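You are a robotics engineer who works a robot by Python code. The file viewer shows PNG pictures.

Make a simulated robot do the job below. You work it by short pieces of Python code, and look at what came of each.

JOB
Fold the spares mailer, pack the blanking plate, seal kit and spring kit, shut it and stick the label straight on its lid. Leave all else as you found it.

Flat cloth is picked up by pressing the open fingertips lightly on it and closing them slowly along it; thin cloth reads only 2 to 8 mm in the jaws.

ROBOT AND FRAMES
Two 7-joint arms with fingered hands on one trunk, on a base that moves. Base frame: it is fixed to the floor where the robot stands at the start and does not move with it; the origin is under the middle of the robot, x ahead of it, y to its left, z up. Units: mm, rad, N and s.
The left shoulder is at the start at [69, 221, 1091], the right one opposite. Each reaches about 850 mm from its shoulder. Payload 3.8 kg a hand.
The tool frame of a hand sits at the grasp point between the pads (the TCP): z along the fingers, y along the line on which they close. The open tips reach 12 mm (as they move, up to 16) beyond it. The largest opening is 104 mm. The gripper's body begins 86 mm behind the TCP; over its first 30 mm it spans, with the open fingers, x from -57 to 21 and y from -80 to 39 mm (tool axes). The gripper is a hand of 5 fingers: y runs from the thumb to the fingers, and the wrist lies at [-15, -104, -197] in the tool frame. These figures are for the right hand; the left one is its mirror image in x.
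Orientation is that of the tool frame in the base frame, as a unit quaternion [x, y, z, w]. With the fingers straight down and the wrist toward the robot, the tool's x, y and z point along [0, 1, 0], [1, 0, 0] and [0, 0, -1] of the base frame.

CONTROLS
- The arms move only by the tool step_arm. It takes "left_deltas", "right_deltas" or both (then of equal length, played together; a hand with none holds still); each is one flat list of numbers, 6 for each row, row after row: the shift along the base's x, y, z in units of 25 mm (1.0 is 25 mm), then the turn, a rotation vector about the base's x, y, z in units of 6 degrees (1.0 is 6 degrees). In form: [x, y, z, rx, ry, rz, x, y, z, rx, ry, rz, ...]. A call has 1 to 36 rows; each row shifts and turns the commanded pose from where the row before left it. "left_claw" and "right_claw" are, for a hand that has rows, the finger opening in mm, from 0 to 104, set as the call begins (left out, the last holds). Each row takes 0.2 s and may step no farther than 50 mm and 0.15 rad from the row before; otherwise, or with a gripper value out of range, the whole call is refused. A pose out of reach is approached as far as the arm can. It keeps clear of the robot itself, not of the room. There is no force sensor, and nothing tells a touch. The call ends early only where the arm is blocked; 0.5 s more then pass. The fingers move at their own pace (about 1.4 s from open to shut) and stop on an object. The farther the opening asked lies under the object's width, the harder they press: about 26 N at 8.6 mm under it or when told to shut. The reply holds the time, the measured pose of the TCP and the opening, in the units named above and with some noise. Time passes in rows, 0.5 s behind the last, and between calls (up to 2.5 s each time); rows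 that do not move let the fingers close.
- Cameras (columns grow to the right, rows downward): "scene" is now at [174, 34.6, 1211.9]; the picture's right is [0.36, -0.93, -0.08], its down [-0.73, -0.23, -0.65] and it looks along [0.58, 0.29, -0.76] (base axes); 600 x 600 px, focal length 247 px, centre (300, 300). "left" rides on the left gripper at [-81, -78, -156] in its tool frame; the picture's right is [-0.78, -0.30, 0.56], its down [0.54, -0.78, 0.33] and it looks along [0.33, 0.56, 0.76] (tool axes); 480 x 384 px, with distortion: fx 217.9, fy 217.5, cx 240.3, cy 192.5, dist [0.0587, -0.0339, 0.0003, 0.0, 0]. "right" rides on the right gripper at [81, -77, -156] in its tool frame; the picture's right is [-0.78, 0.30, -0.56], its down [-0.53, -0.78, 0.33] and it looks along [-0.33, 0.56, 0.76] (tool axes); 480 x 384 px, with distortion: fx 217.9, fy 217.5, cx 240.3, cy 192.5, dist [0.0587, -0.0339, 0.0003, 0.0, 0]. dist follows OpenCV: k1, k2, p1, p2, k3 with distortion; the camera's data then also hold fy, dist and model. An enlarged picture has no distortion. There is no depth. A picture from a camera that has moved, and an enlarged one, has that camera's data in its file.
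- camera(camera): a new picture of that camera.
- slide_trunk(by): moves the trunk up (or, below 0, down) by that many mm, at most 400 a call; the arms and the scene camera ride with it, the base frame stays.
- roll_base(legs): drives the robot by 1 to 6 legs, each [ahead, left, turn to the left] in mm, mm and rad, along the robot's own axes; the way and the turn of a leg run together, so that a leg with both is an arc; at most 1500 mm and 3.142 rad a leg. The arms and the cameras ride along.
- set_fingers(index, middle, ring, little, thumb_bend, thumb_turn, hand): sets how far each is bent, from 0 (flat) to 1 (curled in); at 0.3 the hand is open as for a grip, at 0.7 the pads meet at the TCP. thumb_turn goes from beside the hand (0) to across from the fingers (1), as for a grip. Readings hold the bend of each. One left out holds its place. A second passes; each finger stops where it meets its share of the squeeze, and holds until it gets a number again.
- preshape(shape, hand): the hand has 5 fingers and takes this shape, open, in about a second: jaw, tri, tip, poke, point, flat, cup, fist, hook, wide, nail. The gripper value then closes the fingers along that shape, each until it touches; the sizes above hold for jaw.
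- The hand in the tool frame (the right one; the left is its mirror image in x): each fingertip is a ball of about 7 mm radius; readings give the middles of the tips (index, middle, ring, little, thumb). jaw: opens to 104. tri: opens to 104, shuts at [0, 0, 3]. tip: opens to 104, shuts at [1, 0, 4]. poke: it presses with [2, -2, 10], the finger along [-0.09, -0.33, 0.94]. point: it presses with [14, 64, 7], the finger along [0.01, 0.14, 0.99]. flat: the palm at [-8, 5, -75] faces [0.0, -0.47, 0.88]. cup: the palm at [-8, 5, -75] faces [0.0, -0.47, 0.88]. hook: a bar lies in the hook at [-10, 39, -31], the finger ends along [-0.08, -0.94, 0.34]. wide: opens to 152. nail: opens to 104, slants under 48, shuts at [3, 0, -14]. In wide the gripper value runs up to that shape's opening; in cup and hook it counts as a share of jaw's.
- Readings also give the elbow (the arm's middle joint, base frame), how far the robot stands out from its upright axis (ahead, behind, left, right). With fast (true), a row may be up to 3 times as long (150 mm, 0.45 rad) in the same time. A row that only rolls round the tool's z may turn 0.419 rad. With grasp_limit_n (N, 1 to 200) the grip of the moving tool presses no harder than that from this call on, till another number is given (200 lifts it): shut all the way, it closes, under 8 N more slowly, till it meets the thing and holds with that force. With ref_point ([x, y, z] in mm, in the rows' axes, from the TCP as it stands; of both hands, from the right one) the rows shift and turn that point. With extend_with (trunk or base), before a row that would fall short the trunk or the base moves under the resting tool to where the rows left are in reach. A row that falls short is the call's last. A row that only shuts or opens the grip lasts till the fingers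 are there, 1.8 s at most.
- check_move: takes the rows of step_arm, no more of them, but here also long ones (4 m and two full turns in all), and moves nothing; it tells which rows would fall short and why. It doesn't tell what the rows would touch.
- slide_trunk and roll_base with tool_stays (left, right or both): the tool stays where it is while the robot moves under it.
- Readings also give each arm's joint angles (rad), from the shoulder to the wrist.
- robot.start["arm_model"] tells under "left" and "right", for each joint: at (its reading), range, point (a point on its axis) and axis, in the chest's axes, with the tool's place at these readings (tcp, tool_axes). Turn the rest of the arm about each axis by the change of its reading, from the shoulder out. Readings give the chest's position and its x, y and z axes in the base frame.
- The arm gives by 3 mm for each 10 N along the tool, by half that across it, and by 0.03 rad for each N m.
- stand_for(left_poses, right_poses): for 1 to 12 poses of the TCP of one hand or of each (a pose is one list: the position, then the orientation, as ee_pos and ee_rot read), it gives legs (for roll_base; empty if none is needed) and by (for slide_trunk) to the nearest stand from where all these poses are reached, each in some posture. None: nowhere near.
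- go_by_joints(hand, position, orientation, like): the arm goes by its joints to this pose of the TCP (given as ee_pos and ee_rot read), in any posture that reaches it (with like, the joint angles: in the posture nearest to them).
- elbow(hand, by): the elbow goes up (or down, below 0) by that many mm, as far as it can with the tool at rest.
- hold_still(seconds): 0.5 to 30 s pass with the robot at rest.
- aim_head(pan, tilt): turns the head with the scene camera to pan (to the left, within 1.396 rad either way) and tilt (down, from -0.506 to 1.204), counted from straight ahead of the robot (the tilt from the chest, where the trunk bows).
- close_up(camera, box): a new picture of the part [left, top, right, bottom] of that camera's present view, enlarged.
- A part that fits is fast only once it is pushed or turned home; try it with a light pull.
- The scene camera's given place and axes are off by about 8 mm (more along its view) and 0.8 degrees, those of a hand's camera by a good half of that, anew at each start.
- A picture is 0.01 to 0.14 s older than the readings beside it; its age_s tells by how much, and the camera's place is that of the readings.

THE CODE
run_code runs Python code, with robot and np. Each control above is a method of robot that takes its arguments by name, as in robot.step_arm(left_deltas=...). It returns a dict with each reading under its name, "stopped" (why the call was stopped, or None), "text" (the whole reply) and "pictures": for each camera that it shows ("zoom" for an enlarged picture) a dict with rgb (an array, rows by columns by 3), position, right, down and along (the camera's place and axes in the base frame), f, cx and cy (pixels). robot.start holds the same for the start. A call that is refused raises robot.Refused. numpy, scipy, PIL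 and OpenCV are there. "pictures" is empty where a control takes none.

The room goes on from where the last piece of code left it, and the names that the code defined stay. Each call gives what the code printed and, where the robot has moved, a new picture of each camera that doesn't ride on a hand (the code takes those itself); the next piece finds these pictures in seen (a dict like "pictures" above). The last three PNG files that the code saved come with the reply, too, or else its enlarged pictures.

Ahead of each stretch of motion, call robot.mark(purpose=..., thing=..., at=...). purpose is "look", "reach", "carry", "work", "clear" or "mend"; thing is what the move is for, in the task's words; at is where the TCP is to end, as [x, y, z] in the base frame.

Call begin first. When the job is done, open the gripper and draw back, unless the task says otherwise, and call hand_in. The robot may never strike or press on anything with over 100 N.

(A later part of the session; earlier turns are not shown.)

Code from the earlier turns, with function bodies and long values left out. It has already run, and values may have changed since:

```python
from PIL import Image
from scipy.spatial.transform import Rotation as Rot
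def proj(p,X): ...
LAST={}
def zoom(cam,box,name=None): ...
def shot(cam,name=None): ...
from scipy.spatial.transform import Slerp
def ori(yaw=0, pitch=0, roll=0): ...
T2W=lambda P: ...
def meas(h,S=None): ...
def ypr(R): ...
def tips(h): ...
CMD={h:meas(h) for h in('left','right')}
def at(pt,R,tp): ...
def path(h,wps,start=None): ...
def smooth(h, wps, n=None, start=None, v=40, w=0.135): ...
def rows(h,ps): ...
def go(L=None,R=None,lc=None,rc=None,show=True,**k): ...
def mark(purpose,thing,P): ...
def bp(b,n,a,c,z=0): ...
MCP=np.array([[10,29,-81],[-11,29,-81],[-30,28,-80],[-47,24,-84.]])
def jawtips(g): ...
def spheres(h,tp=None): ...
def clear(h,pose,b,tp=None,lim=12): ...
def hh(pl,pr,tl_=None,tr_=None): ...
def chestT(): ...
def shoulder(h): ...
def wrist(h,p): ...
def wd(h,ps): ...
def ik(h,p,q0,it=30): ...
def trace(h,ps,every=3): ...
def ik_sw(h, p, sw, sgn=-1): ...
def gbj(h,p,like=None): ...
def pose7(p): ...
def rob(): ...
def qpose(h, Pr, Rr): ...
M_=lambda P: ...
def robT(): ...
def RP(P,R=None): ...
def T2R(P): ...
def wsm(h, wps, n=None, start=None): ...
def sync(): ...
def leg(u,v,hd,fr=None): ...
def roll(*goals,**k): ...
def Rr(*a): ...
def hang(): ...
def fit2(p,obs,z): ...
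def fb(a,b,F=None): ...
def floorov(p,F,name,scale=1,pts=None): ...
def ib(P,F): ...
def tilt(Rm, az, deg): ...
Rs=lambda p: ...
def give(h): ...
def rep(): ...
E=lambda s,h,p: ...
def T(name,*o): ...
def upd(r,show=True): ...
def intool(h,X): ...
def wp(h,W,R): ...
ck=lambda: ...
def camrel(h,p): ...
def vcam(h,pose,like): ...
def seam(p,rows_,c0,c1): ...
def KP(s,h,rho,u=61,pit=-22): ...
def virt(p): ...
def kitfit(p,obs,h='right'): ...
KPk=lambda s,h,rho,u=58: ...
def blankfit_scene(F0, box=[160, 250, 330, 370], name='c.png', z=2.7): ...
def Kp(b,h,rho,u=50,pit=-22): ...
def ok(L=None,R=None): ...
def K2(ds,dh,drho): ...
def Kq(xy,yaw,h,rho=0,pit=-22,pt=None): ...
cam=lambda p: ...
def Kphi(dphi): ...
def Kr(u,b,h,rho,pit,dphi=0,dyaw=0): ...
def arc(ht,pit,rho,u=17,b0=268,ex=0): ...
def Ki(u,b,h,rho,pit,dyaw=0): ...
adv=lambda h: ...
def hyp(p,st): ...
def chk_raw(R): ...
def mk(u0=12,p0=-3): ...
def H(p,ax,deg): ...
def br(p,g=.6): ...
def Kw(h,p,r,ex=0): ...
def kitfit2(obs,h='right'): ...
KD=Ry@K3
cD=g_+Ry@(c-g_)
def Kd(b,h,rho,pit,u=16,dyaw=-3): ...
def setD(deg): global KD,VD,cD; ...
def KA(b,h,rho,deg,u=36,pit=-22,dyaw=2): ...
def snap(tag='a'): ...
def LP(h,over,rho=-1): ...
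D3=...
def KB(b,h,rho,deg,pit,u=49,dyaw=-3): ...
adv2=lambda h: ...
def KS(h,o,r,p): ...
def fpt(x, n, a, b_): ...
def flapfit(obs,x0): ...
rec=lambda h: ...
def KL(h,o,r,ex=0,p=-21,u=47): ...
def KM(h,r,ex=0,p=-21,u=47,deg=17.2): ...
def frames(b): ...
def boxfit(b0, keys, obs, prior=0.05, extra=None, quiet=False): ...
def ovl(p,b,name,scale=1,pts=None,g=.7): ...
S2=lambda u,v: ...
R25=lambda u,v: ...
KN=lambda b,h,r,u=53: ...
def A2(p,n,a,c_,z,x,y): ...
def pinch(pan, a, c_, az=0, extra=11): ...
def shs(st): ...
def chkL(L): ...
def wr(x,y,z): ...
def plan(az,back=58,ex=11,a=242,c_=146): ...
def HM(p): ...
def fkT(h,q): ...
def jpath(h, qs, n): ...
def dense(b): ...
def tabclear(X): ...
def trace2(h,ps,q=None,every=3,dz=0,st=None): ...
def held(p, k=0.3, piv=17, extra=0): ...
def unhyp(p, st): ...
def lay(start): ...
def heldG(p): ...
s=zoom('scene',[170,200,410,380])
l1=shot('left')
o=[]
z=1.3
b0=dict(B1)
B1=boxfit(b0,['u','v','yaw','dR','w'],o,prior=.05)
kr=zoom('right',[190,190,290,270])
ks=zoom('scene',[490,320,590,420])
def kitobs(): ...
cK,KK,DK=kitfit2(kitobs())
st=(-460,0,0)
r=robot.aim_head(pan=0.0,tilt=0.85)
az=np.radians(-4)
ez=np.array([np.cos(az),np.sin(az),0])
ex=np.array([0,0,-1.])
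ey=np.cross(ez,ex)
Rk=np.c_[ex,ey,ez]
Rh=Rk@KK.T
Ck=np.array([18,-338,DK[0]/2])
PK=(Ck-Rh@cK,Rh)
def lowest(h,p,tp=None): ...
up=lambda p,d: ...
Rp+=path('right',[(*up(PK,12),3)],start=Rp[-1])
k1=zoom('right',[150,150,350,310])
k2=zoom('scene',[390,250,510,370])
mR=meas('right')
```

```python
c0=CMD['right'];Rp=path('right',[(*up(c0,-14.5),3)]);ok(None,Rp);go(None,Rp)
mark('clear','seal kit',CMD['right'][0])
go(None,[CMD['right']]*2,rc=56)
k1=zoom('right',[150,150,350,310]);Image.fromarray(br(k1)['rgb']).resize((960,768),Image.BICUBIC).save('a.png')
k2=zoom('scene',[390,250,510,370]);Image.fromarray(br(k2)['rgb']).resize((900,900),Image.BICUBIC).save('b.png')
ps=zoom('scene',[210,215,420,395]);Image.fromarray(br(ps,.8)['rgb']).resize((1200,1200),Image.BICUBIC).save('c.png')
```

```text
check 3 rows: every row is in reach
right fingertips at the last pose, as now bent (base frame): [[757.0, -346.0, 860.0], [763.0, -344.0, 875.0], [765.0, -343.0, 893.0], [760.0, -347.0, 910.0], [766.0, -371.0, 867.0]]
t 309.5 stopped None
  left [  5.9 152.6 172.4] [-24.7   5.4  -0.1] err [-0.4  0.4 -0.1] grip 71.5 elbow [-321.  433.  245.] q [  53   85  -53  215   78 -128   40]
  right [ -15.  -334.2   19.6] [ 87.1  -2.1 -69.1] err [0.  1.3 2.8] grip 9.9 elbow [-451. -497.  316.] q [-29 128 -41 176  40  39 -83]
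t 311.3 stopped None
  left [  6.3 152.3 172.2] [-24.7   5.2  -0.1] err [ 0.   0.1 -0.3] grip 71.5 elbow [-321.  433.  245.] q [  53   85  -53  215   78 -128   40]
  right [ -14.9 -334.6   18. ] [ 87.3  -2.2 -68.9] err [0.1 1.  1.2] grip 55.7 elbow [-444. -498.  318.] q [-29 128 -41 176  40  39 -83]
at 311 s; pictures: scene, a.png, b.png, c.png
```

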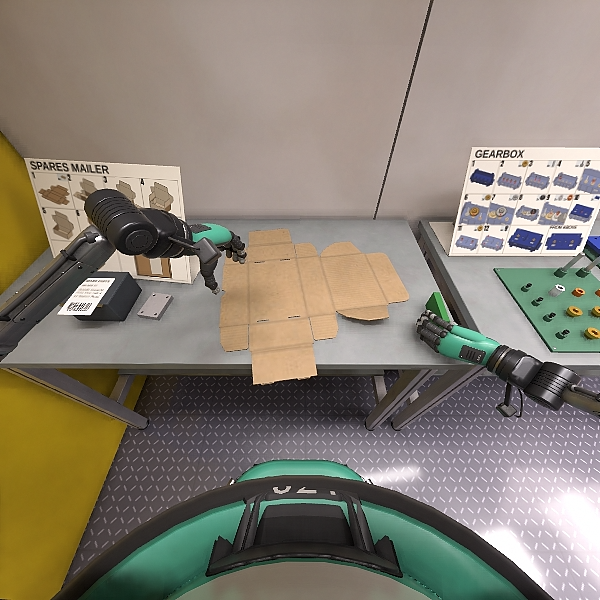

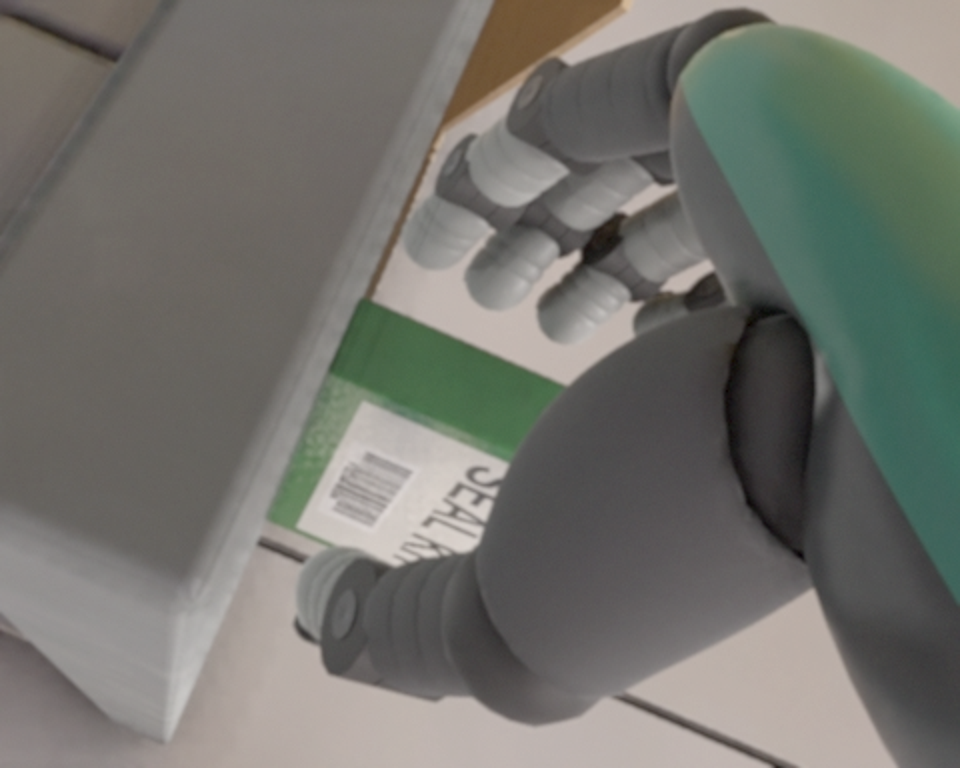

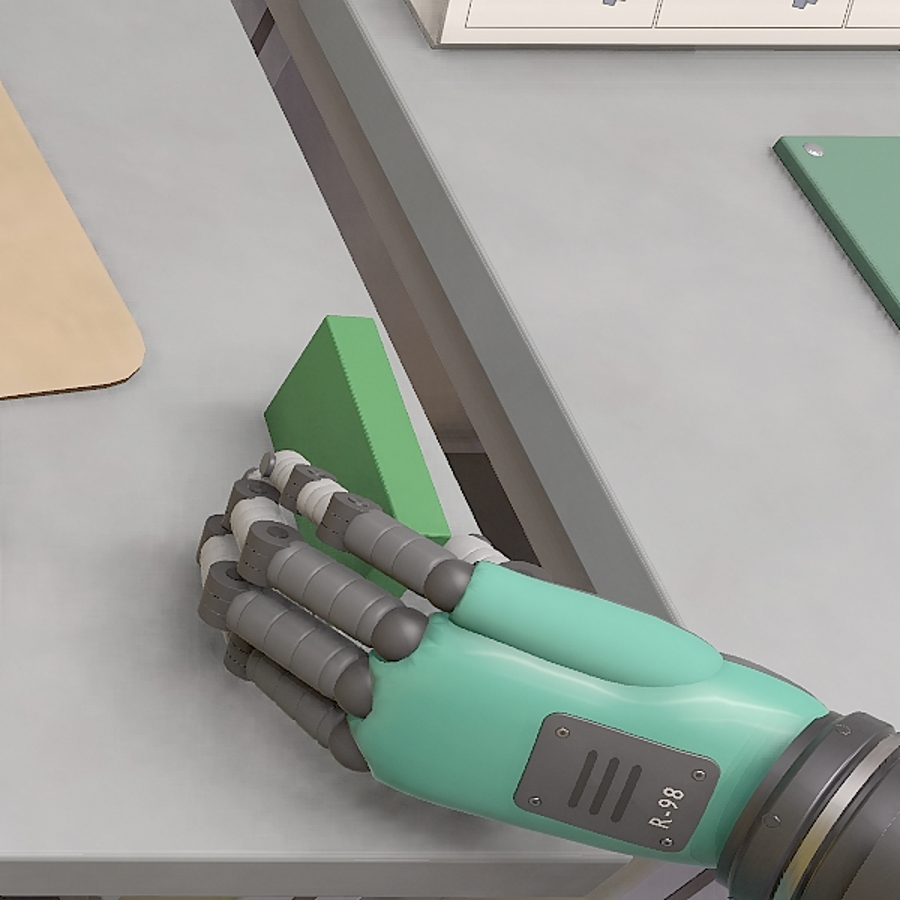

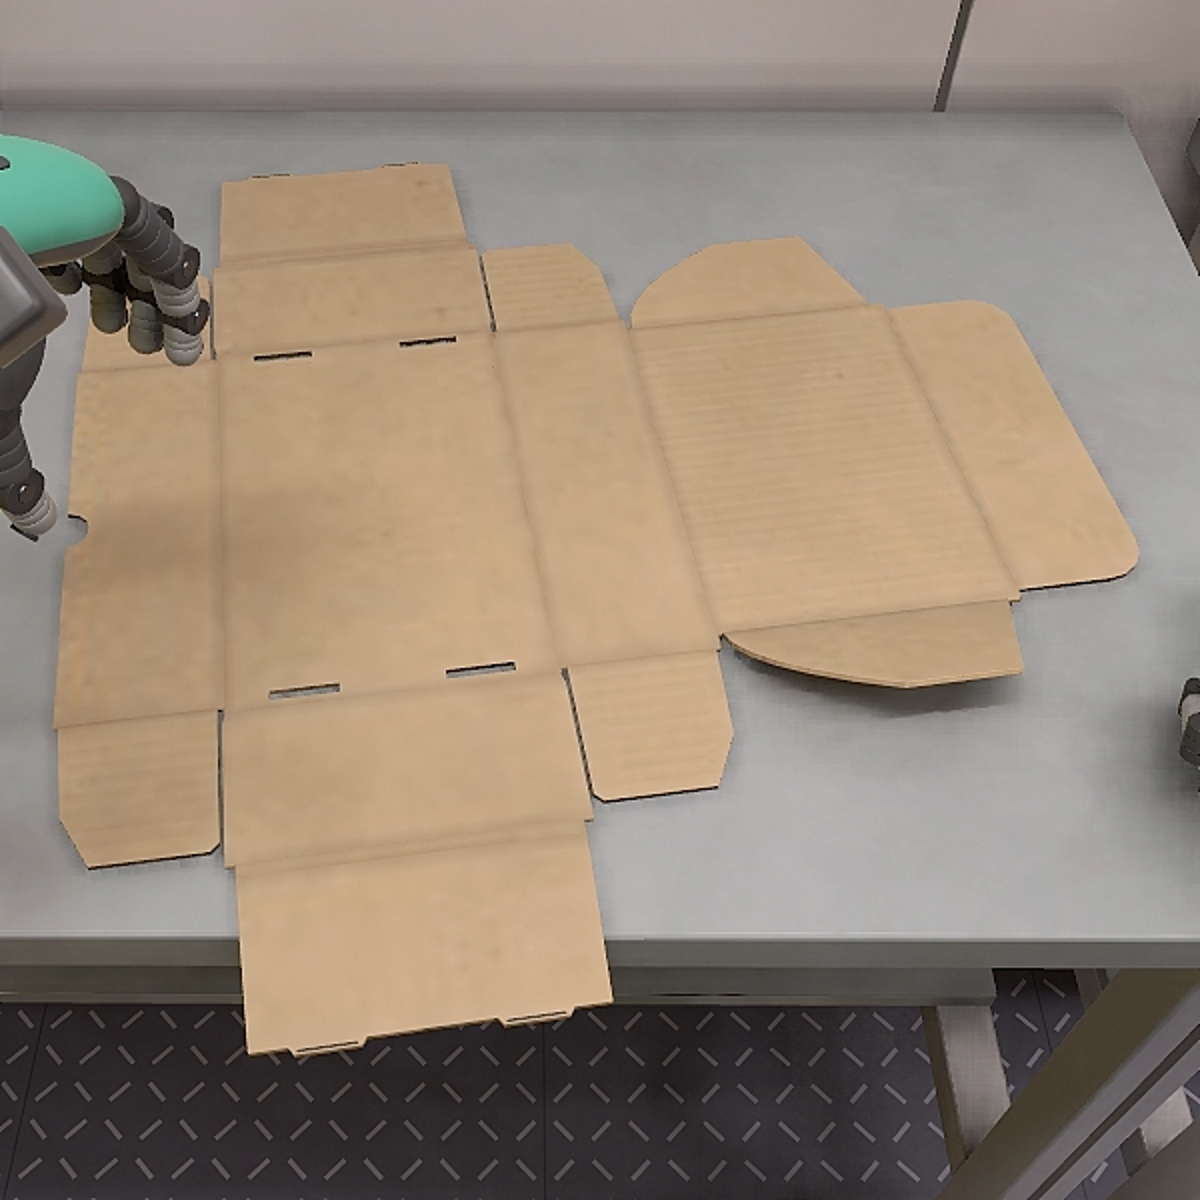

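```python
o=[];z=1.35
for n,a,c_,x,y in[('base',76,-119,564,670),('base',-76,-119,222,711),('base',76,119,494,331),('iL',-70,274,222,182),('iL',70,274,448,164),('F',-151,-115.5,54,727),('F',-151,115.5,78,375),('lid',152,-107.5,722,634),('lid',152,107.5,631,328),('lid',299,107.5,885,305),('lid',299,-107.5,1020,598),('dL',268,173.5,802,237),('dR',268,-173.5,1024,672),('dR',216,-173.5,908,685),('eBR',133,-186.5,717,785),('eFR',-133,-186.5,90,865),('iR',-70,-274,247,1051),('iR',70,-274,612,1000)]: A2(ps,n,a,c_,z,x,y)
b0=dict(B1);b0['w']=1.35
B1=boxfit(b0,['u','v','yaw','dR'],o,prior=.05)
def spheres(h,tp=None):
    m=np.array([-1,1,1]) if h=='left' else np.ones(3)
    tp=np.array(LAST[h+'_fingertips'])*m if tp is None else np.array(tp,float)
    S=[]
    def cap(n,a,b,ra,rb,k,bul=0):
        a=np.array(a,float);b=np.array(b,float);d=a-b;nn=np.array([0,d[2],-d[1]]);nn=nn/max(np.linalg.norm(nn),1e-6)
        for t in np.linspace(0,1,k): S.append((n,(a*(1-t)+b*t+nn*bul*4*t*(1-t))*m,ra*(1-t)+rb*t))
    for i,n in enumerate(['index','middle','ring','little']):
        L_=np.linalg.norm(tp[i]-MCP[i]);L0=95 if i<3 else 81;bul=np.sqrt(max(3*L_*(L0-L_)/8,0))
        S.append((n+'tip',tp[i]*m,7.3));cap(n,tp[i],MCP[i],7.3,10.5,12,bul);cap('palm',MCP[i]+[0,-8,-5],[-15+(MCP[i][0]+18)*.5,-55,-128],13,24,7)
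    S.append(('thumbtip',tp[4]*m,7.5));c_=np.array([3,-27,-96.]);mid=c_*.56+tp[4]*.44+[0,-6,0]
    cap('thumb',tp[4],mid,7.5,12,8,-5);cap('thenar',mid*.8+c_*.2,c_,14,17,4)
    cap('wrist',[-15,-66,-146],[-15,-104,-197],36,48,4);cap('cam',[86,-85,-167],[86,-85,-167],30,30,1);cap('cam',[70,-85,-167],[10,-85,-167],12,12,4)
    return [s[0] for s in S],np.array([s[1] for s in S]),np.array([s[2] for s in S])
def BX(b,**k): b=dict(b);b.update(k);return b
def flapR(b,a=230,s=42):
    M=frames(b)['dR'];y=M[:3,2];z=M[:3,1];R=np.c_[np.cross(y,z),y,z];return at((M@[a,-107.5-s,0,1])[:3],R,[0,-1,3])
def fold(Bd,b=None): return BX(b or B1,B=Bd,lid=.5*min(Bd,35),dR=40-8*min(Bd,40)/40)
def gate(h,ps,every=0,q2max=1.3,q=None):
    q=LAST[h+'_joint angles'] if q is None else q;mx=[];bad=[]
    for i,p in enumerate(ps):
        qo=np.array(q);q,e,el=ik(h,p,q);mx.append(q)
        if every and(i%every==0 or i==len(ps)-1): print('  ',i,np.round(q*100),'elbow',el.round(),'wd',wd(h,[p]))
        if e>.01 or q[1]>q2max or np.abs(q-qo).max()>.6: bad.append((i,round(e,2),round(q[1],2),round(np.abs(q-qo).max(),2)))
    print(h,'end q',np.round(q*100),'bad',bad[:6]);return q,bad
GR=flapR(fold(0));f1=frames(B1)['base'];ea,ec=f1[:3,0],f1[:3,1]
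preR=(GR[0]-ec*48+[0,0,2],GR[1]);c0=CMD['right']
Rp=smooth('right',[(c0[0]+[-45,5,22],c0[1]),(np.array([-85,-270,70]),Slerp([0,1],Rot.from_matrix([c0[1],GR[1]]))(.55).as_matrix()),up(preR,14),preR],n=18)
q,_=gate('right',Rp,4)
Fp=[flapR(fold(x)) for x in np.linspace(0,125,26)]
q,_=gate('right',Fp,5,q=q)
print([lowest('right',p,jawtips(28)) for p in Rp[::3]+[GR]])
def press(b,a,c_,yaw,pit,pen=0,h='left',roll_=0):
    R=ori(yaw,pit,roll_);return at(bp(b,'base',a,c_,1.35+7.3-pen),R,[0,-8,3])
for a,c_,yw,pt in[(-19,-20,-70,40),(-19,0,-65,40),(-25,0,-65,35),(-10,10,-70,45)]:
    HL=press(B1,a,c_,yw,pt);print(a,c_,yw,pt,'wd',wd('left',[HL]),lowest('left',HL,jawtips(0)*[1,1,1]))
    for Bd in(110,125):
        cl=clear('left',HL,fold(Bd),jawtips(0),25);print('    ',Bd,{k:v for k,v in cl.items() if k not in('base','table')},hh(HL,flapR(fold(Bd)),jawtips(0),jawtips(0)))
for Bd in(0,30,60,90,110,125): print(Bd,flapR(fold(Bd))[0].round(),{k:v for k,v in clear('right',flapR(fold(Bd)),fold(Bd),jawtips(0),25).items() if k!='dR'})
```

```text
{'u': 120.9, 'v': 76.9, 'yaw': -81.5, 'dR': 25.7}
res [1.5 1.8 2.1 2.3 1.5 0.3 2.1 1.1 0.4 1.2 1.8 1.  0.6 1.  1.3 1.1 0.6 0.5]
   0 [ -64.  135.  -14.  187.   58.   42. -100.] elbow [-460. -503.  342.] wd [417.]
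   4 [-100.  126.   18.  202.   77.   45.  -96.] elbow [-496. -499.  347.] wd [380.]
   8 [-92. 111.  10. 212.  94.  44. -90.] elbow [-528. -482.  317.] wd [356.]
   12 [-69.  80.  -8. 215. 111.  30. -95.] elbow [-554. -427.  242.] wd [348.]
   16 [ -51.   33.  -14.  206.  126.   12. -109.] elbow [-559. -310.  162.] wd [372.]
   17 [ -47.   39.  -20.  200.  126.   22. -101.] elbow [-549. -325.  164.] wd [387.]
right end q [ -47.   39.  -20.  200.  126.   22. -101.] bad [(0, np.float64(0.0), np.float64(1.35), np.float64(0.35)), (1, np.float64(0.0), np.float64(1.36), np.float64(0.25)), (2, np.float64(0.0), np.float64(1.33), np.float64(0.07))]
   0 [ -32.   27.  -18.  188.  130.   11. -111.] elbow [-513. -293.  140.] wd [414.]
   5 [ -41.   -6.  -15.  208.   89.   -8. -166.] elbow [-540. -198.  140.] wd [366.]
   10 [ -45.  -20.  -29.  213.   50.  -12. -199.] elbow [-549. -153.  151.] wd [354.]
   15 [ -50.  -37.  -43.  205.   13.   -8. -226.] elbow [-556. -103.  172.] wd [375.]
   20 [ -53.  -40.  -49.  184.   31.    7. -300.] elbow [-559.  -92.  179.] wd [424.]
   25 [ -50.  -40.  -40.  157.  -16.   25. -300.] elbow [-553.  -94.  174.] wd [486.]
right end q [ -50.  -40.  -40.  157.  -16.   25. -300.] bad [(17, np.float64(0.02), np.float64(-0.4), np.float64(0.29)), (18, np.float64(0.07), np.float64(-0.4), np.float64(0.16)), (19, np.float64(0.1), np.float64(-0.4), np.float64(0.72)), (20, np.float64(0.12), np.float64(-0.4), np.float64(0.19)), (21, np.float64(0.14), np.float64(-0.4), np.float64(0.1)), (22, np.float64(0.17), np.float64(-0.4), np.float64(0.1))]
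[('indextip', 15.2), ('thumbtip', 38.9), ('thumbtip', 46.0), ('thumbtip', 46.9), ('thumbtip', 41.4), ('thumbtip', 29.1), ('thumbtip', 3.2)]
-19 -20 -70 40 wd [580.] ('thumbtip', 2.5)
     110 {'F': ('thumb', 23.1)} ('cam', 'little', 51)
     125 {'F': ('thumb', 23.1), 'lid': ('index', 5.5)} ('cam', 'little', 26)
-19 0 -65 40 wd [582.] ('thumbtip', 2.5)
     110 {'F': ('thumb', 23.7)} ('cam', 'ring', 45)
     125 {'F': ('thumb', 23.7), 'lid': ('index', 4.8)} ('cam', 'little', 20)
-25 0 -65 35 wd [575.] ('thumbtip', 2.5)
     110 {'F': ('thumb', 23.2)} ('cam', 'little', 42)
     125 {'F': ('thumb', 23.2), 'lid': ('index', 2.7)} ('cam', 'little', 24)
-10 10 -70 45 wd [614.] ('thumbtip', 2.5)
     110 {'F': ('thumb', 24.9)} ('cam', 'ring', 66)
     125 {'F': ('thumb', 24.9), 'lid': ('index', 5.5)} ('cam', 'little', 39)
0 [  15. -171.   31.] {'table': ('thumbtip', 15.5)}
30 [   5. -121.  113.] {}
60 [ -7. -50. 149.] {}
90 [-18.  27. 144.] {}
110 [-25.  73. 119.] {}
125 [-29. 100.  91.] {'eFR': ('index', 21.3), 'oR': ('index', 18.9), 'sR': ('index', 19.0), 'iR': ('index', 19.1), 'table': ('index', 21.1)}
at 311 s; pictures: none, as the robot has not moved
```

```python
print(robot.check_move(right_deltas=rows('right',(Rp[2::3]+Fp)[:36]))['text'][:300])
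HL=press(B1,-19,-15,-68,40)
for st in[(-470,100,0),(-490,110,-15),(-520,120,-25),(-540,160,-25),(-500,170,-10),(-560,200,-30)]:
    sl,sr=shs(st)
    Fh=[hyp(p,st) for p in Fp];Hh=hyp(HL,st)
    print(st,'wdL',wd('left',[Hh]),'wdR',wd('right',Fh[::5]),'wristR end',T2R(wrist('right',Fh[-1])).round())
    for sw in(30,):
        for i in(0,8,16,25):
            out=[]
            for sg in(-1,1):
                q,cst,el=ik_sw('right',Fh[i],sw,sg);out.append((np.round(q,1).tolist() if cst<1e-6 else None))
            print('    ',i,out)
```

```text
every row is in reach
right fingertips at the last pose, as now bent (base frame): [[619.0, 70.0, 916.0], [612.0, 82.0, 926.0], [603.0, 93.0, 934.0], [587.0, 103.0, 937.0], [599.0, 24.0, 967.0]]
(-470, 100, 0) wdL [581.] wdR [431. 369. 338. 340. 377. 434.] wristR end [217. -12. 937.]
     0 [None, [-0.3, 0.4, -0.0, 1.8, 0.1, 0.1, 0.3]]
     8 [[-0.4, 0.5, -0.2, 2.1, -1.2, -0.2, 0.6], [-0.4, 0.5, -0.2, 2.2, 1.9, 0.2, -2.6]]
     16 [[-0.2, 0.5, -0.6, 2.2, -1.1, -0.5, -0.4], None]
     25 [[0.0, 0.3, -1.0, 1.8, -1.4, -0.8, -0.9], [0.0, 0.3, -1.0, 1.8, 1.8, 0.8, 2.2]]
(-490, 110, -15) wdL [550.] wdR [482. 424. 394. 391. 420. 469.] wristR end [235.  40. 937.]
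     0 [[0.1, 0.4, -0.3, 1.6, 2.4, -0.1, -2.1], [0.1, 0.4, -0.3, 1.6, -0.7, 0.1, 1.1]]
     8 [[-0.0, 0.4, -0.5, 1.9, -0.4, -0.1, -0.2], None]
     16 [[0.1, 0.3, -0.8, 2.0, -0.8, -0.4, -0.7], None]
     25 [[0.1, 0.2, -1.0, 1.6, -1.3, -0.6, -1.0], [0.1, 0.2, -1.0, 1.6, 1.8, 0.6, 2.2]]
(-520, 120, -25) wdL [546.] wdR [535. 478. 447. 440. 461. 504.] wristR end [256.  84. 937.]
     0 [[0.3, 0.3, -0.5, 1.3, 2.3, -0.2, -2.0], [0.3, 0.3, -0.5, 1.3, -0.8, 0.2, 1.2]]
     8 [[0.2, 0.3, -0.6, 1.7, 0.8, -0.1, -1.4], [0.2, 0.3, -0.6, 1.7, -2.4, 0.1, 1.7]]
     16 [[0.2, 0.2, -0.8, 1.8, -0.6, -0.3, -0.9], None]
     25 [[0.2, 0.0, -1.1, 1.4, -1.3, -0.4, -1.0], [0.2, 0.0, -1.1, 1.4, 1.8, 0.4, 2.2]]
(-540, 160, -25) wdL [566.] wdR [560. 502. 466. 453. 468. 506.] wristR end [291.  56. 937.]
     0 [[0.5, 0.2, -0.5, 1.1, 2.4, -0.3, -2.0], [0.5, 0.2, -0.5, 1.1, -0.8, 0.3, 1.1]]
     8 [[0.3, 0.3, -0.6, 1.6, 1.5, -0.1, -2.2], [0.3, 0.3, -0.6, 1.6, -1.6, 0.1, 1.0]]
     16 [[0.3, 0.2, -0.8, 1.7, -0.3, -0.2, -1.2], None]
     25 [[0.2, 0.0, -1.0, 1.4, -1.3, -0.3, -1.0], [0.2, 0.0, -1.0, 1.4, 1.8, 0.3, 2.2]]
(-500, 170, -10) wdL [581.] wdR [493. 428. 390. 376. 397. 443.] wristR end [258. -38. 937.]
     0 [[0.0, 0.5, -0.1, 1.5, 2.4, -0.3, -1.9], [0.0, 0.5, -0.1, 1.5, -0.8, 0.3, 1.2]]
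     8 [[-0.1, 0.5, -0.2, 1.9, 1.3, -0.1, -1.9], [-0.1, 0.5, -0.2, 1.9, -1.9, 0.1, 1.3]]
     16 [[-0.1, 0.4, -0.5, 2.0, -0.7, -0.3, -0.8], None]
     25 [[0.0, 0.3, -0.9, 1.8, -1.3, -0.5, -1.0], [0.0, 0.3, -0.9, 1.8, 1.8, 0.5, 2.2]]
(-560, 200, -30) wdL [573.] wdR [604. 544. 505. 485. 492. 523.] wristR end [322.  57. 937.]
     0 [[0.7, 0.1, -0.5, 0.7, 2.5, -0.5, -2.1], [0.7, 0.1, -0.5, 0.7, -0.7, 0.5, 1.0]]
     8 [[0.5, 0.2, -0.6, 1.4, 1.9, -0.2, -2.5], [0.5, 0.2, -0.6, 1.4, -1.2, 0.2, 0.6]]
     16 [[0.4, 0.1, -0.7, 1.6, 0.5, -0.2, -1.9], [0.4, 0.1, -0.7, 1.6, -2.7, 0.2, 1.3]]
     25 [[0.3, -0.0, -0.9, 1.3, -1.3, -0.2, -0.9], [0.3, -0.0, -0.9, 1.3, 1.8, 0.2, 2.2]]
at 311 s; pictures: scene
```

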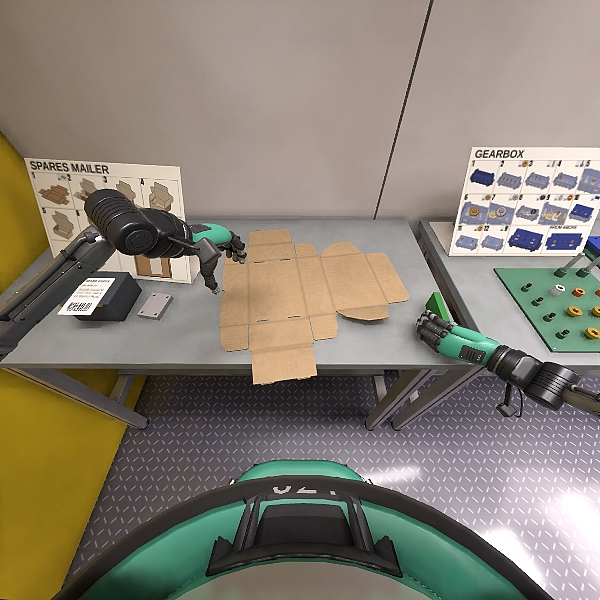

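```python
c0=CMD['right']
def fold(Bd,b=None): return BX(b or B1,B=Bd,lid=.5*min(Bd,35),dR=np.interp(Bd,[0,25,70,125],[45,52,45,30]))
GR=flapR(fold(0));preR=(GR[0]-ec*48+[0,0,2],GR[1])
for nm,p in(('now',c0),('back',(c0[0]+[-45,5,22],c0[1])),('pre',preR),('GR',GR),('B40',flapR(fold(40))),('B80',flapR(fold(80))),('B125',flapR(fold(125)))):
    print(nm,wd('right',[p]))
    for sw in(15,35,55,75):
        out=[]
        for sg in(-1,1):
            q,cst,el=ik_sw('right',p,sw,sg);out.append((np.round(q,1).tolist() if cst<1e-6 else None))
        print('    ',sw,out,el.round())
```

```text
now [444.]
     15 [[-0.3, 0.3, 0.4, 1.7, 1.6, -1.0, -2.8], [-0.3, 0.3, 0.4, 1.7, -1.6, 1.0, 0.4]] [-502. -306.  141.]
     35 [[-0.4, 0.5, 0.3, 1.7, 1.8, -0.7, -2.8], [-0.4, 0.5, 0.3, 1.7, -1.3, 0.7, 0.3]] [-515. -372.  176.]
     55 [[-0.4, 0.8, 0.1, 1.7, 2.2, -0.5, -3.0], [-0.4, 0.8, 0.1, 1.7, -0.9, 0.5, 0.1]] [-506. -431.  222.]
     75 [None, [-0.4, 1.1, -0.1, 1.7, -0.2, 0.4, -0.3]] [-476. -475.  276.]
back [403.]
     15 [[-0.4, 0.2, 0.5, 1.9, 1.6, -1.1, -2.7], [-0.4, 0.2, 0.5, 1.9, -1.6, 1.1, 0.4]] [-543. -288.  149.]
     35 [[-0.6, 0.5, 0.4, 1.9, 1.8, -0.8, -2.8], [-0.6, 0.5, 0.4, 1.9, -1.3, 0.8, 0.4]] [-561. -359.  187.]
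     55 [[-0.7, 0.7, 0.3, 1.9, 2.2, -0.5, -3.0], [-0.7, 0.7, 0.3, 1.9, -1.0, 0.5, 0.2]] [-554. -423.  237.]
     75 [None, [-0.8, 1.0, 0.2, 1.9, -0.3, 0.4, -0.3]] [-523. -473.  294.]
pre [372.]
     15 [[-0.5, 0.2, -0.1, 2.1, -0.4, -0.1, 0.6], [-0.5, 0.2, -0.1, 2.1, 2.7, 0.1, -2.5]] [-558. -283.  154.]
     35 [[-0.4, 0.5, -0.3, 2.1, -1.2, -0.3, 1.6], [-0.4, 0.5, -0.3, 2.1, 1.9, 0.3, -1.6]] [-529. -362.  174.]
     55 [[-0.3, 0.8, -0.5, 2.1, -1.2, -0.6, 1.8], [-0.3, 0.8, -0.5, 2.1, 1.9, 0.6, -1.3]] [-479. -423.  207.]
     75 [[0.1, 1.1, -1.0, 2.1, -1.1, -0.8, 2.0], [0.1, 1.1, -1.0, 2.1, 2.0, 0.8, -1.2]] [-414. -461.  250.]
GR [402.]
     15 [[-0.3, 0.2, -0.1, 1.9, -0.3, -0.1, 0.5], [-0.3, 0.2, -0.1, 1.9, 2.8, 0.1, -2.7]] [-512. -280.  137.]
     35 [[-0.2, 0.5, -0.3, 1.9, -1.1, -0.3, 1.5], [-0.2, 0.5, -0.3, 1.9, 2.1, 0.3, -1.7]] [-484. -355.  158.]
     55 [[-0.1, 0.8, -0.6, 1.9, -1.1, -0.6, 1.8], [-0.1, 0.8, -0.6, 1.9, 2.0, 0.6, -1.4]] [-438. -413.  194.]
     75 [[0.3, 1.0, -1.1, 1.9, -1.0, -0.8, 2.0], [0.3, 1.0, -1.1, 1.9, 2.1, 0.8, -1.2]] [-380. -447.  241.]
B40 [361.]
     15 [[-0.1, 0.2, -0.6, 2.1, -1.0, -0.8, 0.0], None] [-451. -272.  126.]
     35 [[0.1, 0.4, -0.8, 2.1, -1.0, -1.0, 0.2], [0.1, 0.4, -0.8, 2.1, 2.2, 1.0, -2.9]] [-404. -316.  140.]
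     55 [[0.4, 0.6, -1.1, 2.1, -0.8, -1.3, 0.4], [0.4, 0.6, -1.1, 2.1, 2.3, 1.3, -2.7]] [-338. -359.  178.]
     75 [[0.8, 0.7, -1.5, 2.1, -0.7, -1.5, 0.6], [0.8, 0.7, -1.5, 2.1, 2.5, 1.5, -2.5]] [-272. -377.  233.]
B80 [416.]
     15 [[-0.0, 0.1, -0.9, 1.9, -1.4, -0.8, -0.4], [-0.0, 0.1, -0.9, 1.9, 1.7, 0.8, 2.7]] [-445. -216.  121.]
     35 [[0.2, 0.2, -1.1, 1.9, -1.2, -1.1, -0.3], [0.2, 0.2, -1.1, 1.9, 1.9, 1.1, 2.8]] [-379. -261.  131.]
     55 [[0.5, 0.3, -1.4, 1.9, -1.1, -1.3, -0.2], [0.5, 0.3, -1.4, 1.9, 2.1, 1.3, 2.9]] [-309. -287.  161.]
     75 [[0.8, 0.4, -1.7, 1.9, -0.8, -1.5, -0.0], None] [-264. -292.  192.]
B125 [478.]
     15 [[-0.0, -0.0, -1.0, 1.6, -1.5, -0.8, -1.0], [-0.0, -0.0, -1.0, 1.6, 1.7, 0.8, 2.1]] [-437. -189.  123.]
     35 [[0.2, 0.1, -1.2, 1.6, -1.3, -1.0, -1.0], [0.2, 0.1, -1.2, 1.6, 1.9, 1.0, 2.2]] [-376. -221.  128.]
     55 [[0.5, 0.2, -1.5, 1.6, -1.0, -1.2, -0.9], [0.5, 0.2, -1.5, 1.6, 2.1, 1.2, 2.3]] [-313. -237.  151.]
     75 [[0.7, 0.1, -1.8, 1.6, -0.8, -1.4, -0.7], [0.7, 0.1, -1.8, 1.6, 2.3, 1.4, 2.4]] [-254. -233.  188.]
at 311 s; pictures: none, as the robot has not moved
```

```python
Rp=smooth('right',[(c0[0]+[-45,5,22],c0[1]),(np.array([-80,-265,72]),Slerp([0,1],Rot.from_matrix([c0[1],GR[1]]))(.55).as_matrix()),up(preR,16),preR],n=18)
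Rin=path('right',[(*GR,4)],start=preR)
Fp=[flapR(fold(x)) for x in np.linspace(0,122,28)]
for sw in(30,45):
    q,_,_=ik_sw('right',c0,sw,1);q,_=gate('right',Rp+Rin,3,q=q);q,_=gate('right',Fp,7,q=q)
KIT=np.array([[u,v,w] for u in(-28,17,63) for v in(-327,-349) for w in(10,30,53)],float)
def near(h,p,X,tp=None):
    n,S,r=spheres(h,tp);D=np.linalg.norm((S@p[1].T+p[0])[:,None]-X[None],axis=2)-r[:,None];i=np.unravel_index(D.argmin(),D.shape)[0];return n[i],round(float(D.min()),1)
print([near('right',p,KIT,jawtips(56)) for p in Rp[:9]])
print([lowest('right',p,jawtips(28)) for p in(preR,GR)],[clear('right',p,B1,jawtips(28),8) for p in Rp[-4:]+Rin])
```

```text
0 [ -49.   44.   36.  187. -137.   81.   37.] elbow [-546. -354.  177.] wd [416.]
   3 [ -59.   38.   40.  201. -133.   75.   56.] elbow [-576. -339.  184.] wd [384.]
   6 [ -65.   32.   37.  210. -132.   64.   80.] elbow [-592. -322.  186.] wd [360.]
   9 [ -68.   27.   30.  217. -136.   49.  105.] elbow [-603. -306.  187.] wd [342.]
   12 [ -65.   30.   12.  220. -153.   23.  143.] elbow [-594. -310.  182.] wd [337.]
   15 [ -52.   -1.    6.  214. -204.   28.  193.] elbow [-571. -219.  152.] wd [351.]
   18 [ -45.   -8.    5.  203. -203.   25.  196.] elbow [-552. -197.  144.] wd [379.]
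   21 [ -33.  -14.    8.  193. -211.   29.  199.] elbow [-517. -181.  134.] wd [402.]
right end q [ -33.  -14.    8.  193. -211.   29.  199.] bad []
   0 [ -33.  -14.    8.  193. -211.   29.  199.] elbow [-517. -181.  134.] wd [402.]
   7 [ -47.  -40.  -16.  214. -286.   30.  145.] elbow [-545. -101.  168.] wd [354.]
   14 [ -44.  -40.  -49.  198. -165.  -28.  -32.] elbow [-537.  -92.  169.] wd [391.]
   21 [ -40.  -37.  -58.  178. -214.  -31.  -36.] elbow [-532.  -99.  163.] wd [437.]
   27 [ -38.  -39.  -57.  161. -224.  -30.  -71.] elbow [-525.  -92.  164.] wd [474.]
right end q [ -38.  -39.  -57.  161. -224.  -30.  -71.] bad [(4, np.float64(0.03), np.float64(-0.4), np.float64(0.14)), (5, np.float64(0.11), np.float64(-0.4), np.float64(0.16)), (6, np.float64(0.17), np.float64(-0.4), np.float64(0.18)), (7, np.float64(0.23), np.float64(-0.4), np.float64(0.18)), (8, np.float64(0.27), np.float64(-0.4), np.float64(0.17)), (9, np.float64(0.29), np.float64(-0.4), np.float64(0.11))]
   0 [ -57.   66.   26.  187. -112.   62.   27.] elbow [-545. -403.  212.] wd [416.]
   3 [ -69.   61.   32.  201. -106.   55.   42.] elbow [-575. -394.  222.] wd [384.]
   6 [-74.  57.  29. 210. -99.  42.  61.] elbow [-590. -384.  224.] wd [360.]
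   9 [-76.  53.  22. 217. -94.  26.  77.] elbow [-598. -373.  221.] wd [342.]
   12 [-67.  52.   4. 220. -88.   4.  90.] elbow [-583. -364.  203.] wd [337.]
   15 [-51.  43. -14. 214. -80. -16.  97.] elbow [-554. -337.  171.] wd [351.]
   18 [-44.  30. -15. 203. -81. -13. 101.] elbow [-542. -301.  152.] wd [379.]
   21 [-30.  33. -21. 193. -77. -18. 101.] elbow [-505. -307.  143.] wd [402.]
right end q [-30.  33. -21. 193. -77. -18. 101.] bad []
   0 [-30.  33. -21. 193. -77. -18. 101.] elbow [-505. -307.  143.] wd [402.]
   7 [  3.  43. -72. 213. -86. -96.  30.] elbow [-421. -322.  141.] wd [354.]
   14 [  17.   29.  -99.  198. -115. -109.  -11.] elbow [-388. -279.  132.] wd [391.]
   21 [  26.   21. -118.  178. -125. -108.  -50.] elbow [-366. -252.  133.] wd [437.]
   27 [  30.   14. -129.  161. -120. -106.  -89.] elbow [-356. -231.  134.] wd [474.]
right end q [  30.   14. -129.  161. -120. -106.  -89.] bad []
[('thumbtip', 17.8), ('thumbtip', 28.0), ('thumbtip', 32.2), ('thumbtip', 35.5), ('thumbtip', 39.8), ('thumbtip', 45.1), ('thumbtip', 47.6), ('thumbtip', 51.5), ('thumbtip', 56.8)]
[('thumbtip', 8.9), ('thumbtip', 6.9)] [{}, {}, {}, {'dR': ('middletip', 7.5)}, {}, {'dR': ('thumbtip', 7.6), 'table': ('thumbtip', 7.9)}, {'dR': ('thumbtip', 2.8), 'table': ('thumbtip', 7.4)}, {'dR': ('thumb', -2.8), 'table': ('thumbtip', 6.9)}]
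at 311 s; pictures: none, as the robot has not moved
```

```python
r=robot.elbow(hand='right',by=-100);upd(r)
c0=CMD['right']
Rp=smooth('right',[(c0[0]+[-45,5,22],c0[1]),(np.array([-80,-265,72]),Slerp([0,1],Rot.from_matrix([c0[1],GR[1]]))(.55).as_matrix()),up(preR,16),preR],n=18)
q,bad=gate('right',Rp+Rin+Fp,8);assert not bad
HL=press(B1,-19,-15,-68,40)
Lp=smooth('left',[up(HL,60),up(HL,7)],n=len(Rp));q,bad=gate('left',Lp,6);assert not bad
print([lowest('left',p,jawtips(0)) for p in Lp[::4]],'wrist',wrist('left',HL))
ok(Lp,Rp)
mark('reach','spares mailer',GR[0])
go(Lp[:4],Rp[:4],lc=0,show=False);go(Lp[4:],Rp[4:],rc=30)
r1=shot('right');ovl(r1,B1,'a.png',2);l1=shot('left');ovl(l1,B1,'b.png',2)
print(tips('left').round(1),tips('right').round(1))
```

```text
t 313.1 stopped None
  left [  6.1 152.5 172.1] [-24.7   5.2  -0.1] err [-0.2  0.3 -0.4] grip 71.5 elbow [-321.  433.  245.] q [  53   85  -53  215   78 -128   40]
  right [ -14.9 -334.8   18.3] [ 87.2  -2.1 -68.9] err [0.1 0.8 1.5] grip 55.7 elbow [-511. -430.  222.] q [-44  78   9 175 -95  53  18]
   0 [-60.  78.  20. 187. -93.  52.  16.] elbow [-539. -429.  235.] wd [417.]
   8 [-78.  63.  22. 215. -71.  25.  52.] elbow [-590. -398.  236.] wd [348.]
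   16 [-49.  31. -12. 211. -55. -14.  72.] elbow [-556. -305.  160.] wd [358.]
   24 [-27.  33. -28. 205. -61. -39.  60.] elbow [-497. -308.  142.] wd [372.]
   32 [  -3.   24.  -73.  208. -107.  -90.    2.] elbow [-439. -271.  127.] wd [367.]
   40 [   9.   16.  -99.  186. -133.  -96.  -37.] elbow [-410. -242.  125.] wd [419.]
   48 [  16.    9. -113.  163. -133.  -93.  -86.] elbow [-393. -220.  126.] wd [469.]
   49 [  16.    8. -115.  160. -132.  -93.  -93.] elbow [-392. -217.  126.] wd [475.]
right end q [  16.    8. -115.  160. -132.  -93.  -93.] bad []
   0 [  54.   83.  -54.  211.   81. -121.   34.] elbow [-319.  428.  245.] wd [358.]
   6 [ 55.  73. -56. 181. 114. -84. -22.] elbow [-309.  406.  229.] wd [430.]
   12 [  54.   53.  -49.  138.  175.  -86. -116.] elbow [-294.  358.  201.] wd [516.]
   17 [  57.   36.  -43.   98.  192. -104. -164.] elbow [-277.  313.  190.] wd [575.]
left end q [  57.   36.  -43.   98.  192. -104. -164.] bad []
[('thumbtip', 160.5), ('thumbtip', 147.4), ('thumbtip', 121.2), ('thumbtip', 85.1), ('thumbtip', 30.9)] wrist [ 41.3 287.  101.5]
check 18 rows: every row is in reach
left fingertips at the last pose, as now bent (base frame): [[754.0, 53.0, 897.0], [767.0, 64.0, 897.0], [778.0, 76.0, 900.0], [784.0, 92.0, 911.0], [715.0, 108.0, 842.0]]
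right fingertips at the last pose, as now bent (base frame): [[716.0, -196.0, 908.0], [723.0, -211.0, 908.0], [728.0, -226.0, 911.0], [729.0, -243.0, 921.0], [673.0, -224.0, 858.0]]
t 318.6 stopped None
  left [104.7  89.9  22. ] [-67.9  40.1  -0.2] err [-0.1  0.3 -2.4] grip 0.1 elbow [-279.  310.  188.] q [  56   34  -39   98  189 -105 -164]
  right [ -30.3 -177.    36.4] [ 8.4 45.  -0. ] err [-0.6  1.1  0.5] grip 28.7 elbow [-561. -283.  154.] q [-49  23 -10 206 -53  -8  68]
[[100.7  82.4  21.3]
 [114.2  90.7  21.5]
 [130.9  96.9  25. ]
 [152.5  85.7  56.7]
 [104.7  90.2  20.6]] [[ -12.6 -168.7   49.3]
 [ -10.8 -185.8   50.1]
 [ -10.3 -201.1   52.4]
 [ -15.5 -219.    62.1]
 [ -43.5 -178.9   17.7]]
at 319 s; pictures: scene, a.png, b.png
```

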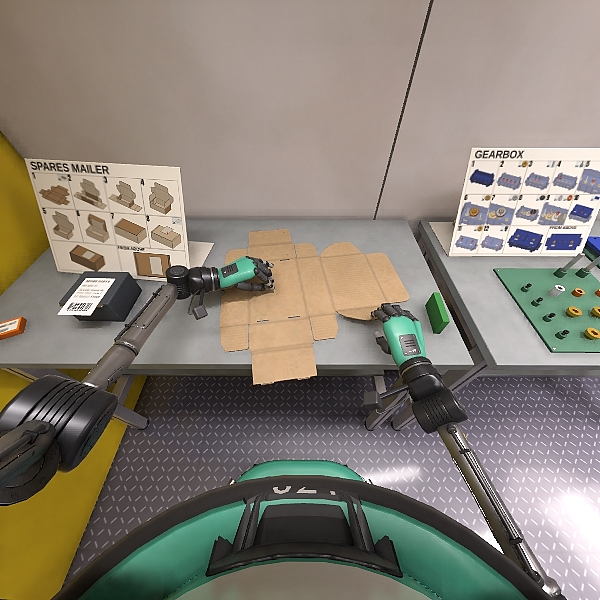

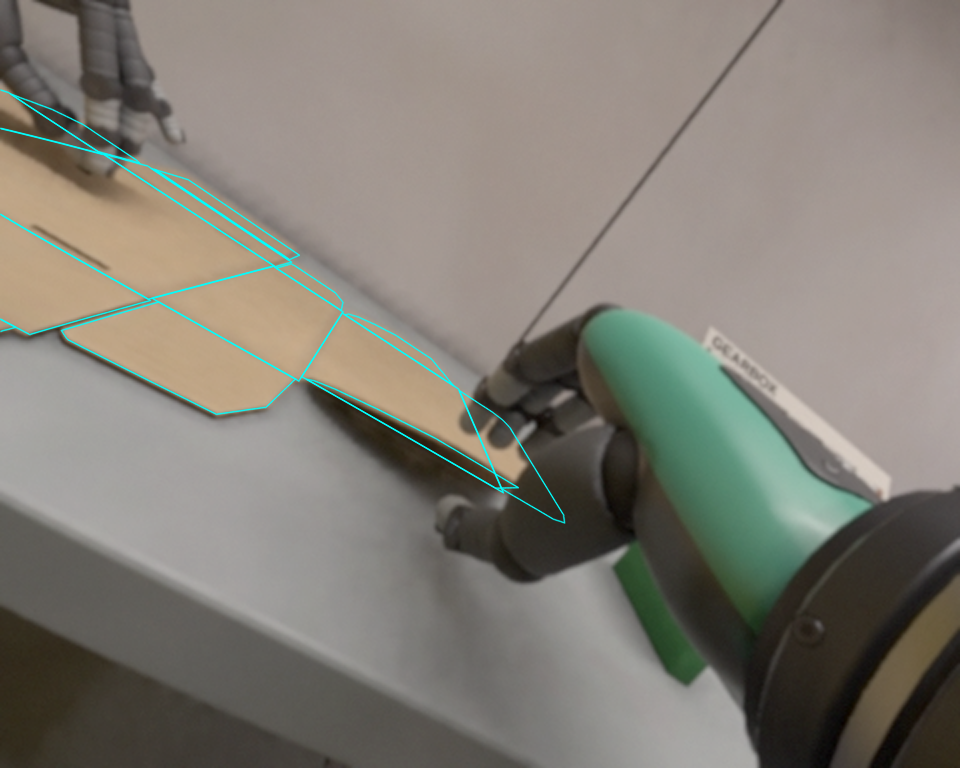

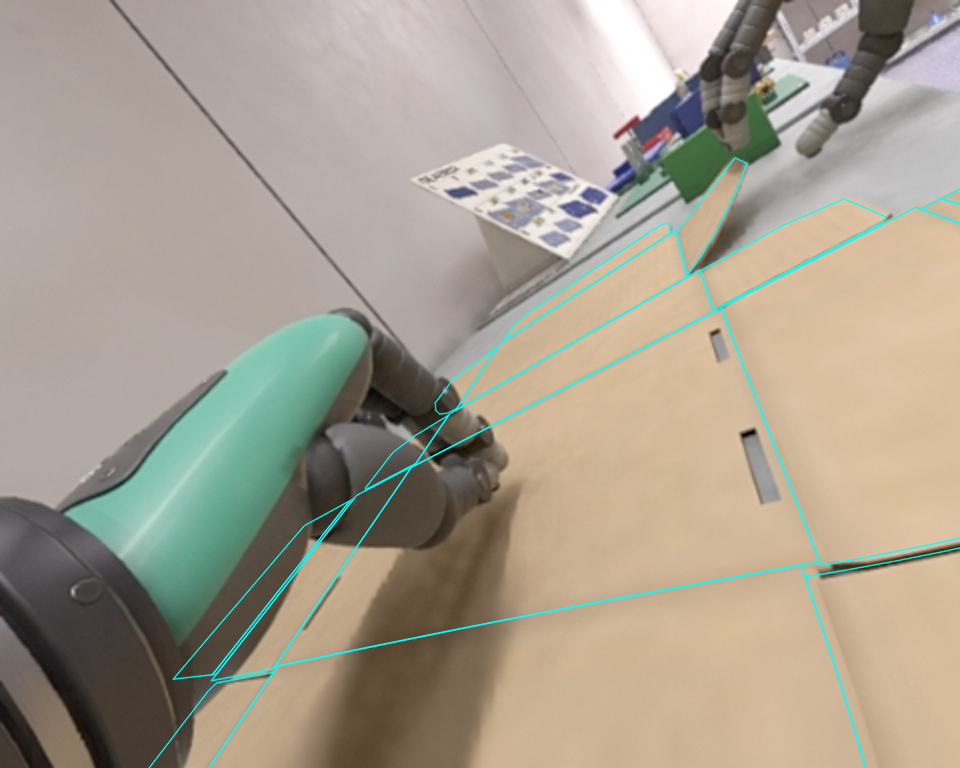

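```python
q,bad=gate('right',Rin+Fp,8);assert not bad
Lp=path('left',[(*up(CMD['left'],-16),4)])
ok(Lp,Rin+Fp)
go(Lp,Rin)
print(tips('left').round(1))
go(None,[CMD['right']]*2,rc=0)
print(np.round(LAST['right_fingertips'],1))
r1=shot('right');ovl(r1,fold(0),'a.png',2);l1=shot('left');ovl(l1,fold(0),'b.png',2)
```

```text
0 [-44.  24. -12. 202. -52. -10.  68.] elbow [-546. -286.  150.] wd [380.]
   8 [-20.  32. -39. 213. -67. -61.  39.] elbow [-481. -302.  137.] wd [354.]
   16 [  -2.   20.  -79.  203. -117.  -91.   -9.] elbow [-437. -257.  125.] wd [378.]
   24 [   9.   13. -101.  181. -136.  -93.  -49.] elbow [-410. -233.  124.] wd [432.]
   31 [  14.    7. -112.  160. -134.  -91.  -94.] elbow [-398. -214.  125.] wd [475.]
right end q [  14.    7. -112.  160. -134.  -91.  -94.] bad []
check 32 rows: every row is in reach
left fingertips at the last pose, as now bent (base frame): [[735.0, 75.0, 856.0], [745.0, 87.0, 856.0], [758.0, 99.0, 859.0], [782.0, 94.0, 891.0], [736.0, 84.0, 855.0]]
right fingertips at the last pose, as now bent (base frame): [[617.0, 57.0, 931.0], [611.0, 68.0, 942.0], [601.0, 79.0, 951.0], [585.0, 90.0, 955.0], [605.0, 28.0, 964.0]]
t 320.7 stopped None
  left [106.6  91.4  13. ] [-67.9  40.6   0. ] err [1.7 1.8 4.6] grip 0.1 elbow [-270.  302.  188.] q [  58   32  -38   91  190 -107 -169]
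  right [  16.5 -170.8   33.3] [ 8.4 45.  -0. ] err [-1.3  0.3 -0.6] grip 28.8 elbow [-510. -291.  137.] q [-32  24 -16 193 -50 -14  68]
[[102.5  81.2  12.3]
 [118.6  90.2  11.9]
 [131.3 101.9  13. ]
 [154.   85.4  48.2]
 [107.   91.2  12.6]]
t 323.0 stopped None
  left [106.   91.   12.3] [-67.9  40.5   0.1] err [1.2 1.4 3.9] grip 0.1 elbow [-273.  304.  188.] q [  58   32  -38   91  190 -107 -169]
  right [  17.3 -171.2   34.4] [ 8.6 45.2 -0.2] err [-0.5 -0.1  0.5] grip 0.8 elbow [-510. -291.  137.] q [-31  25 -16 193 -50 -13  68]
[[  6.3   1.4   2.9]
 [ -9.7   0.8   2. ]
 [-26.6   0.    1.2]
 [-41.6   1.9 -13.8]
 [ -0.1 -11.7   2.1]]
at 323 s; pictures: scene, a.png, b.png
```

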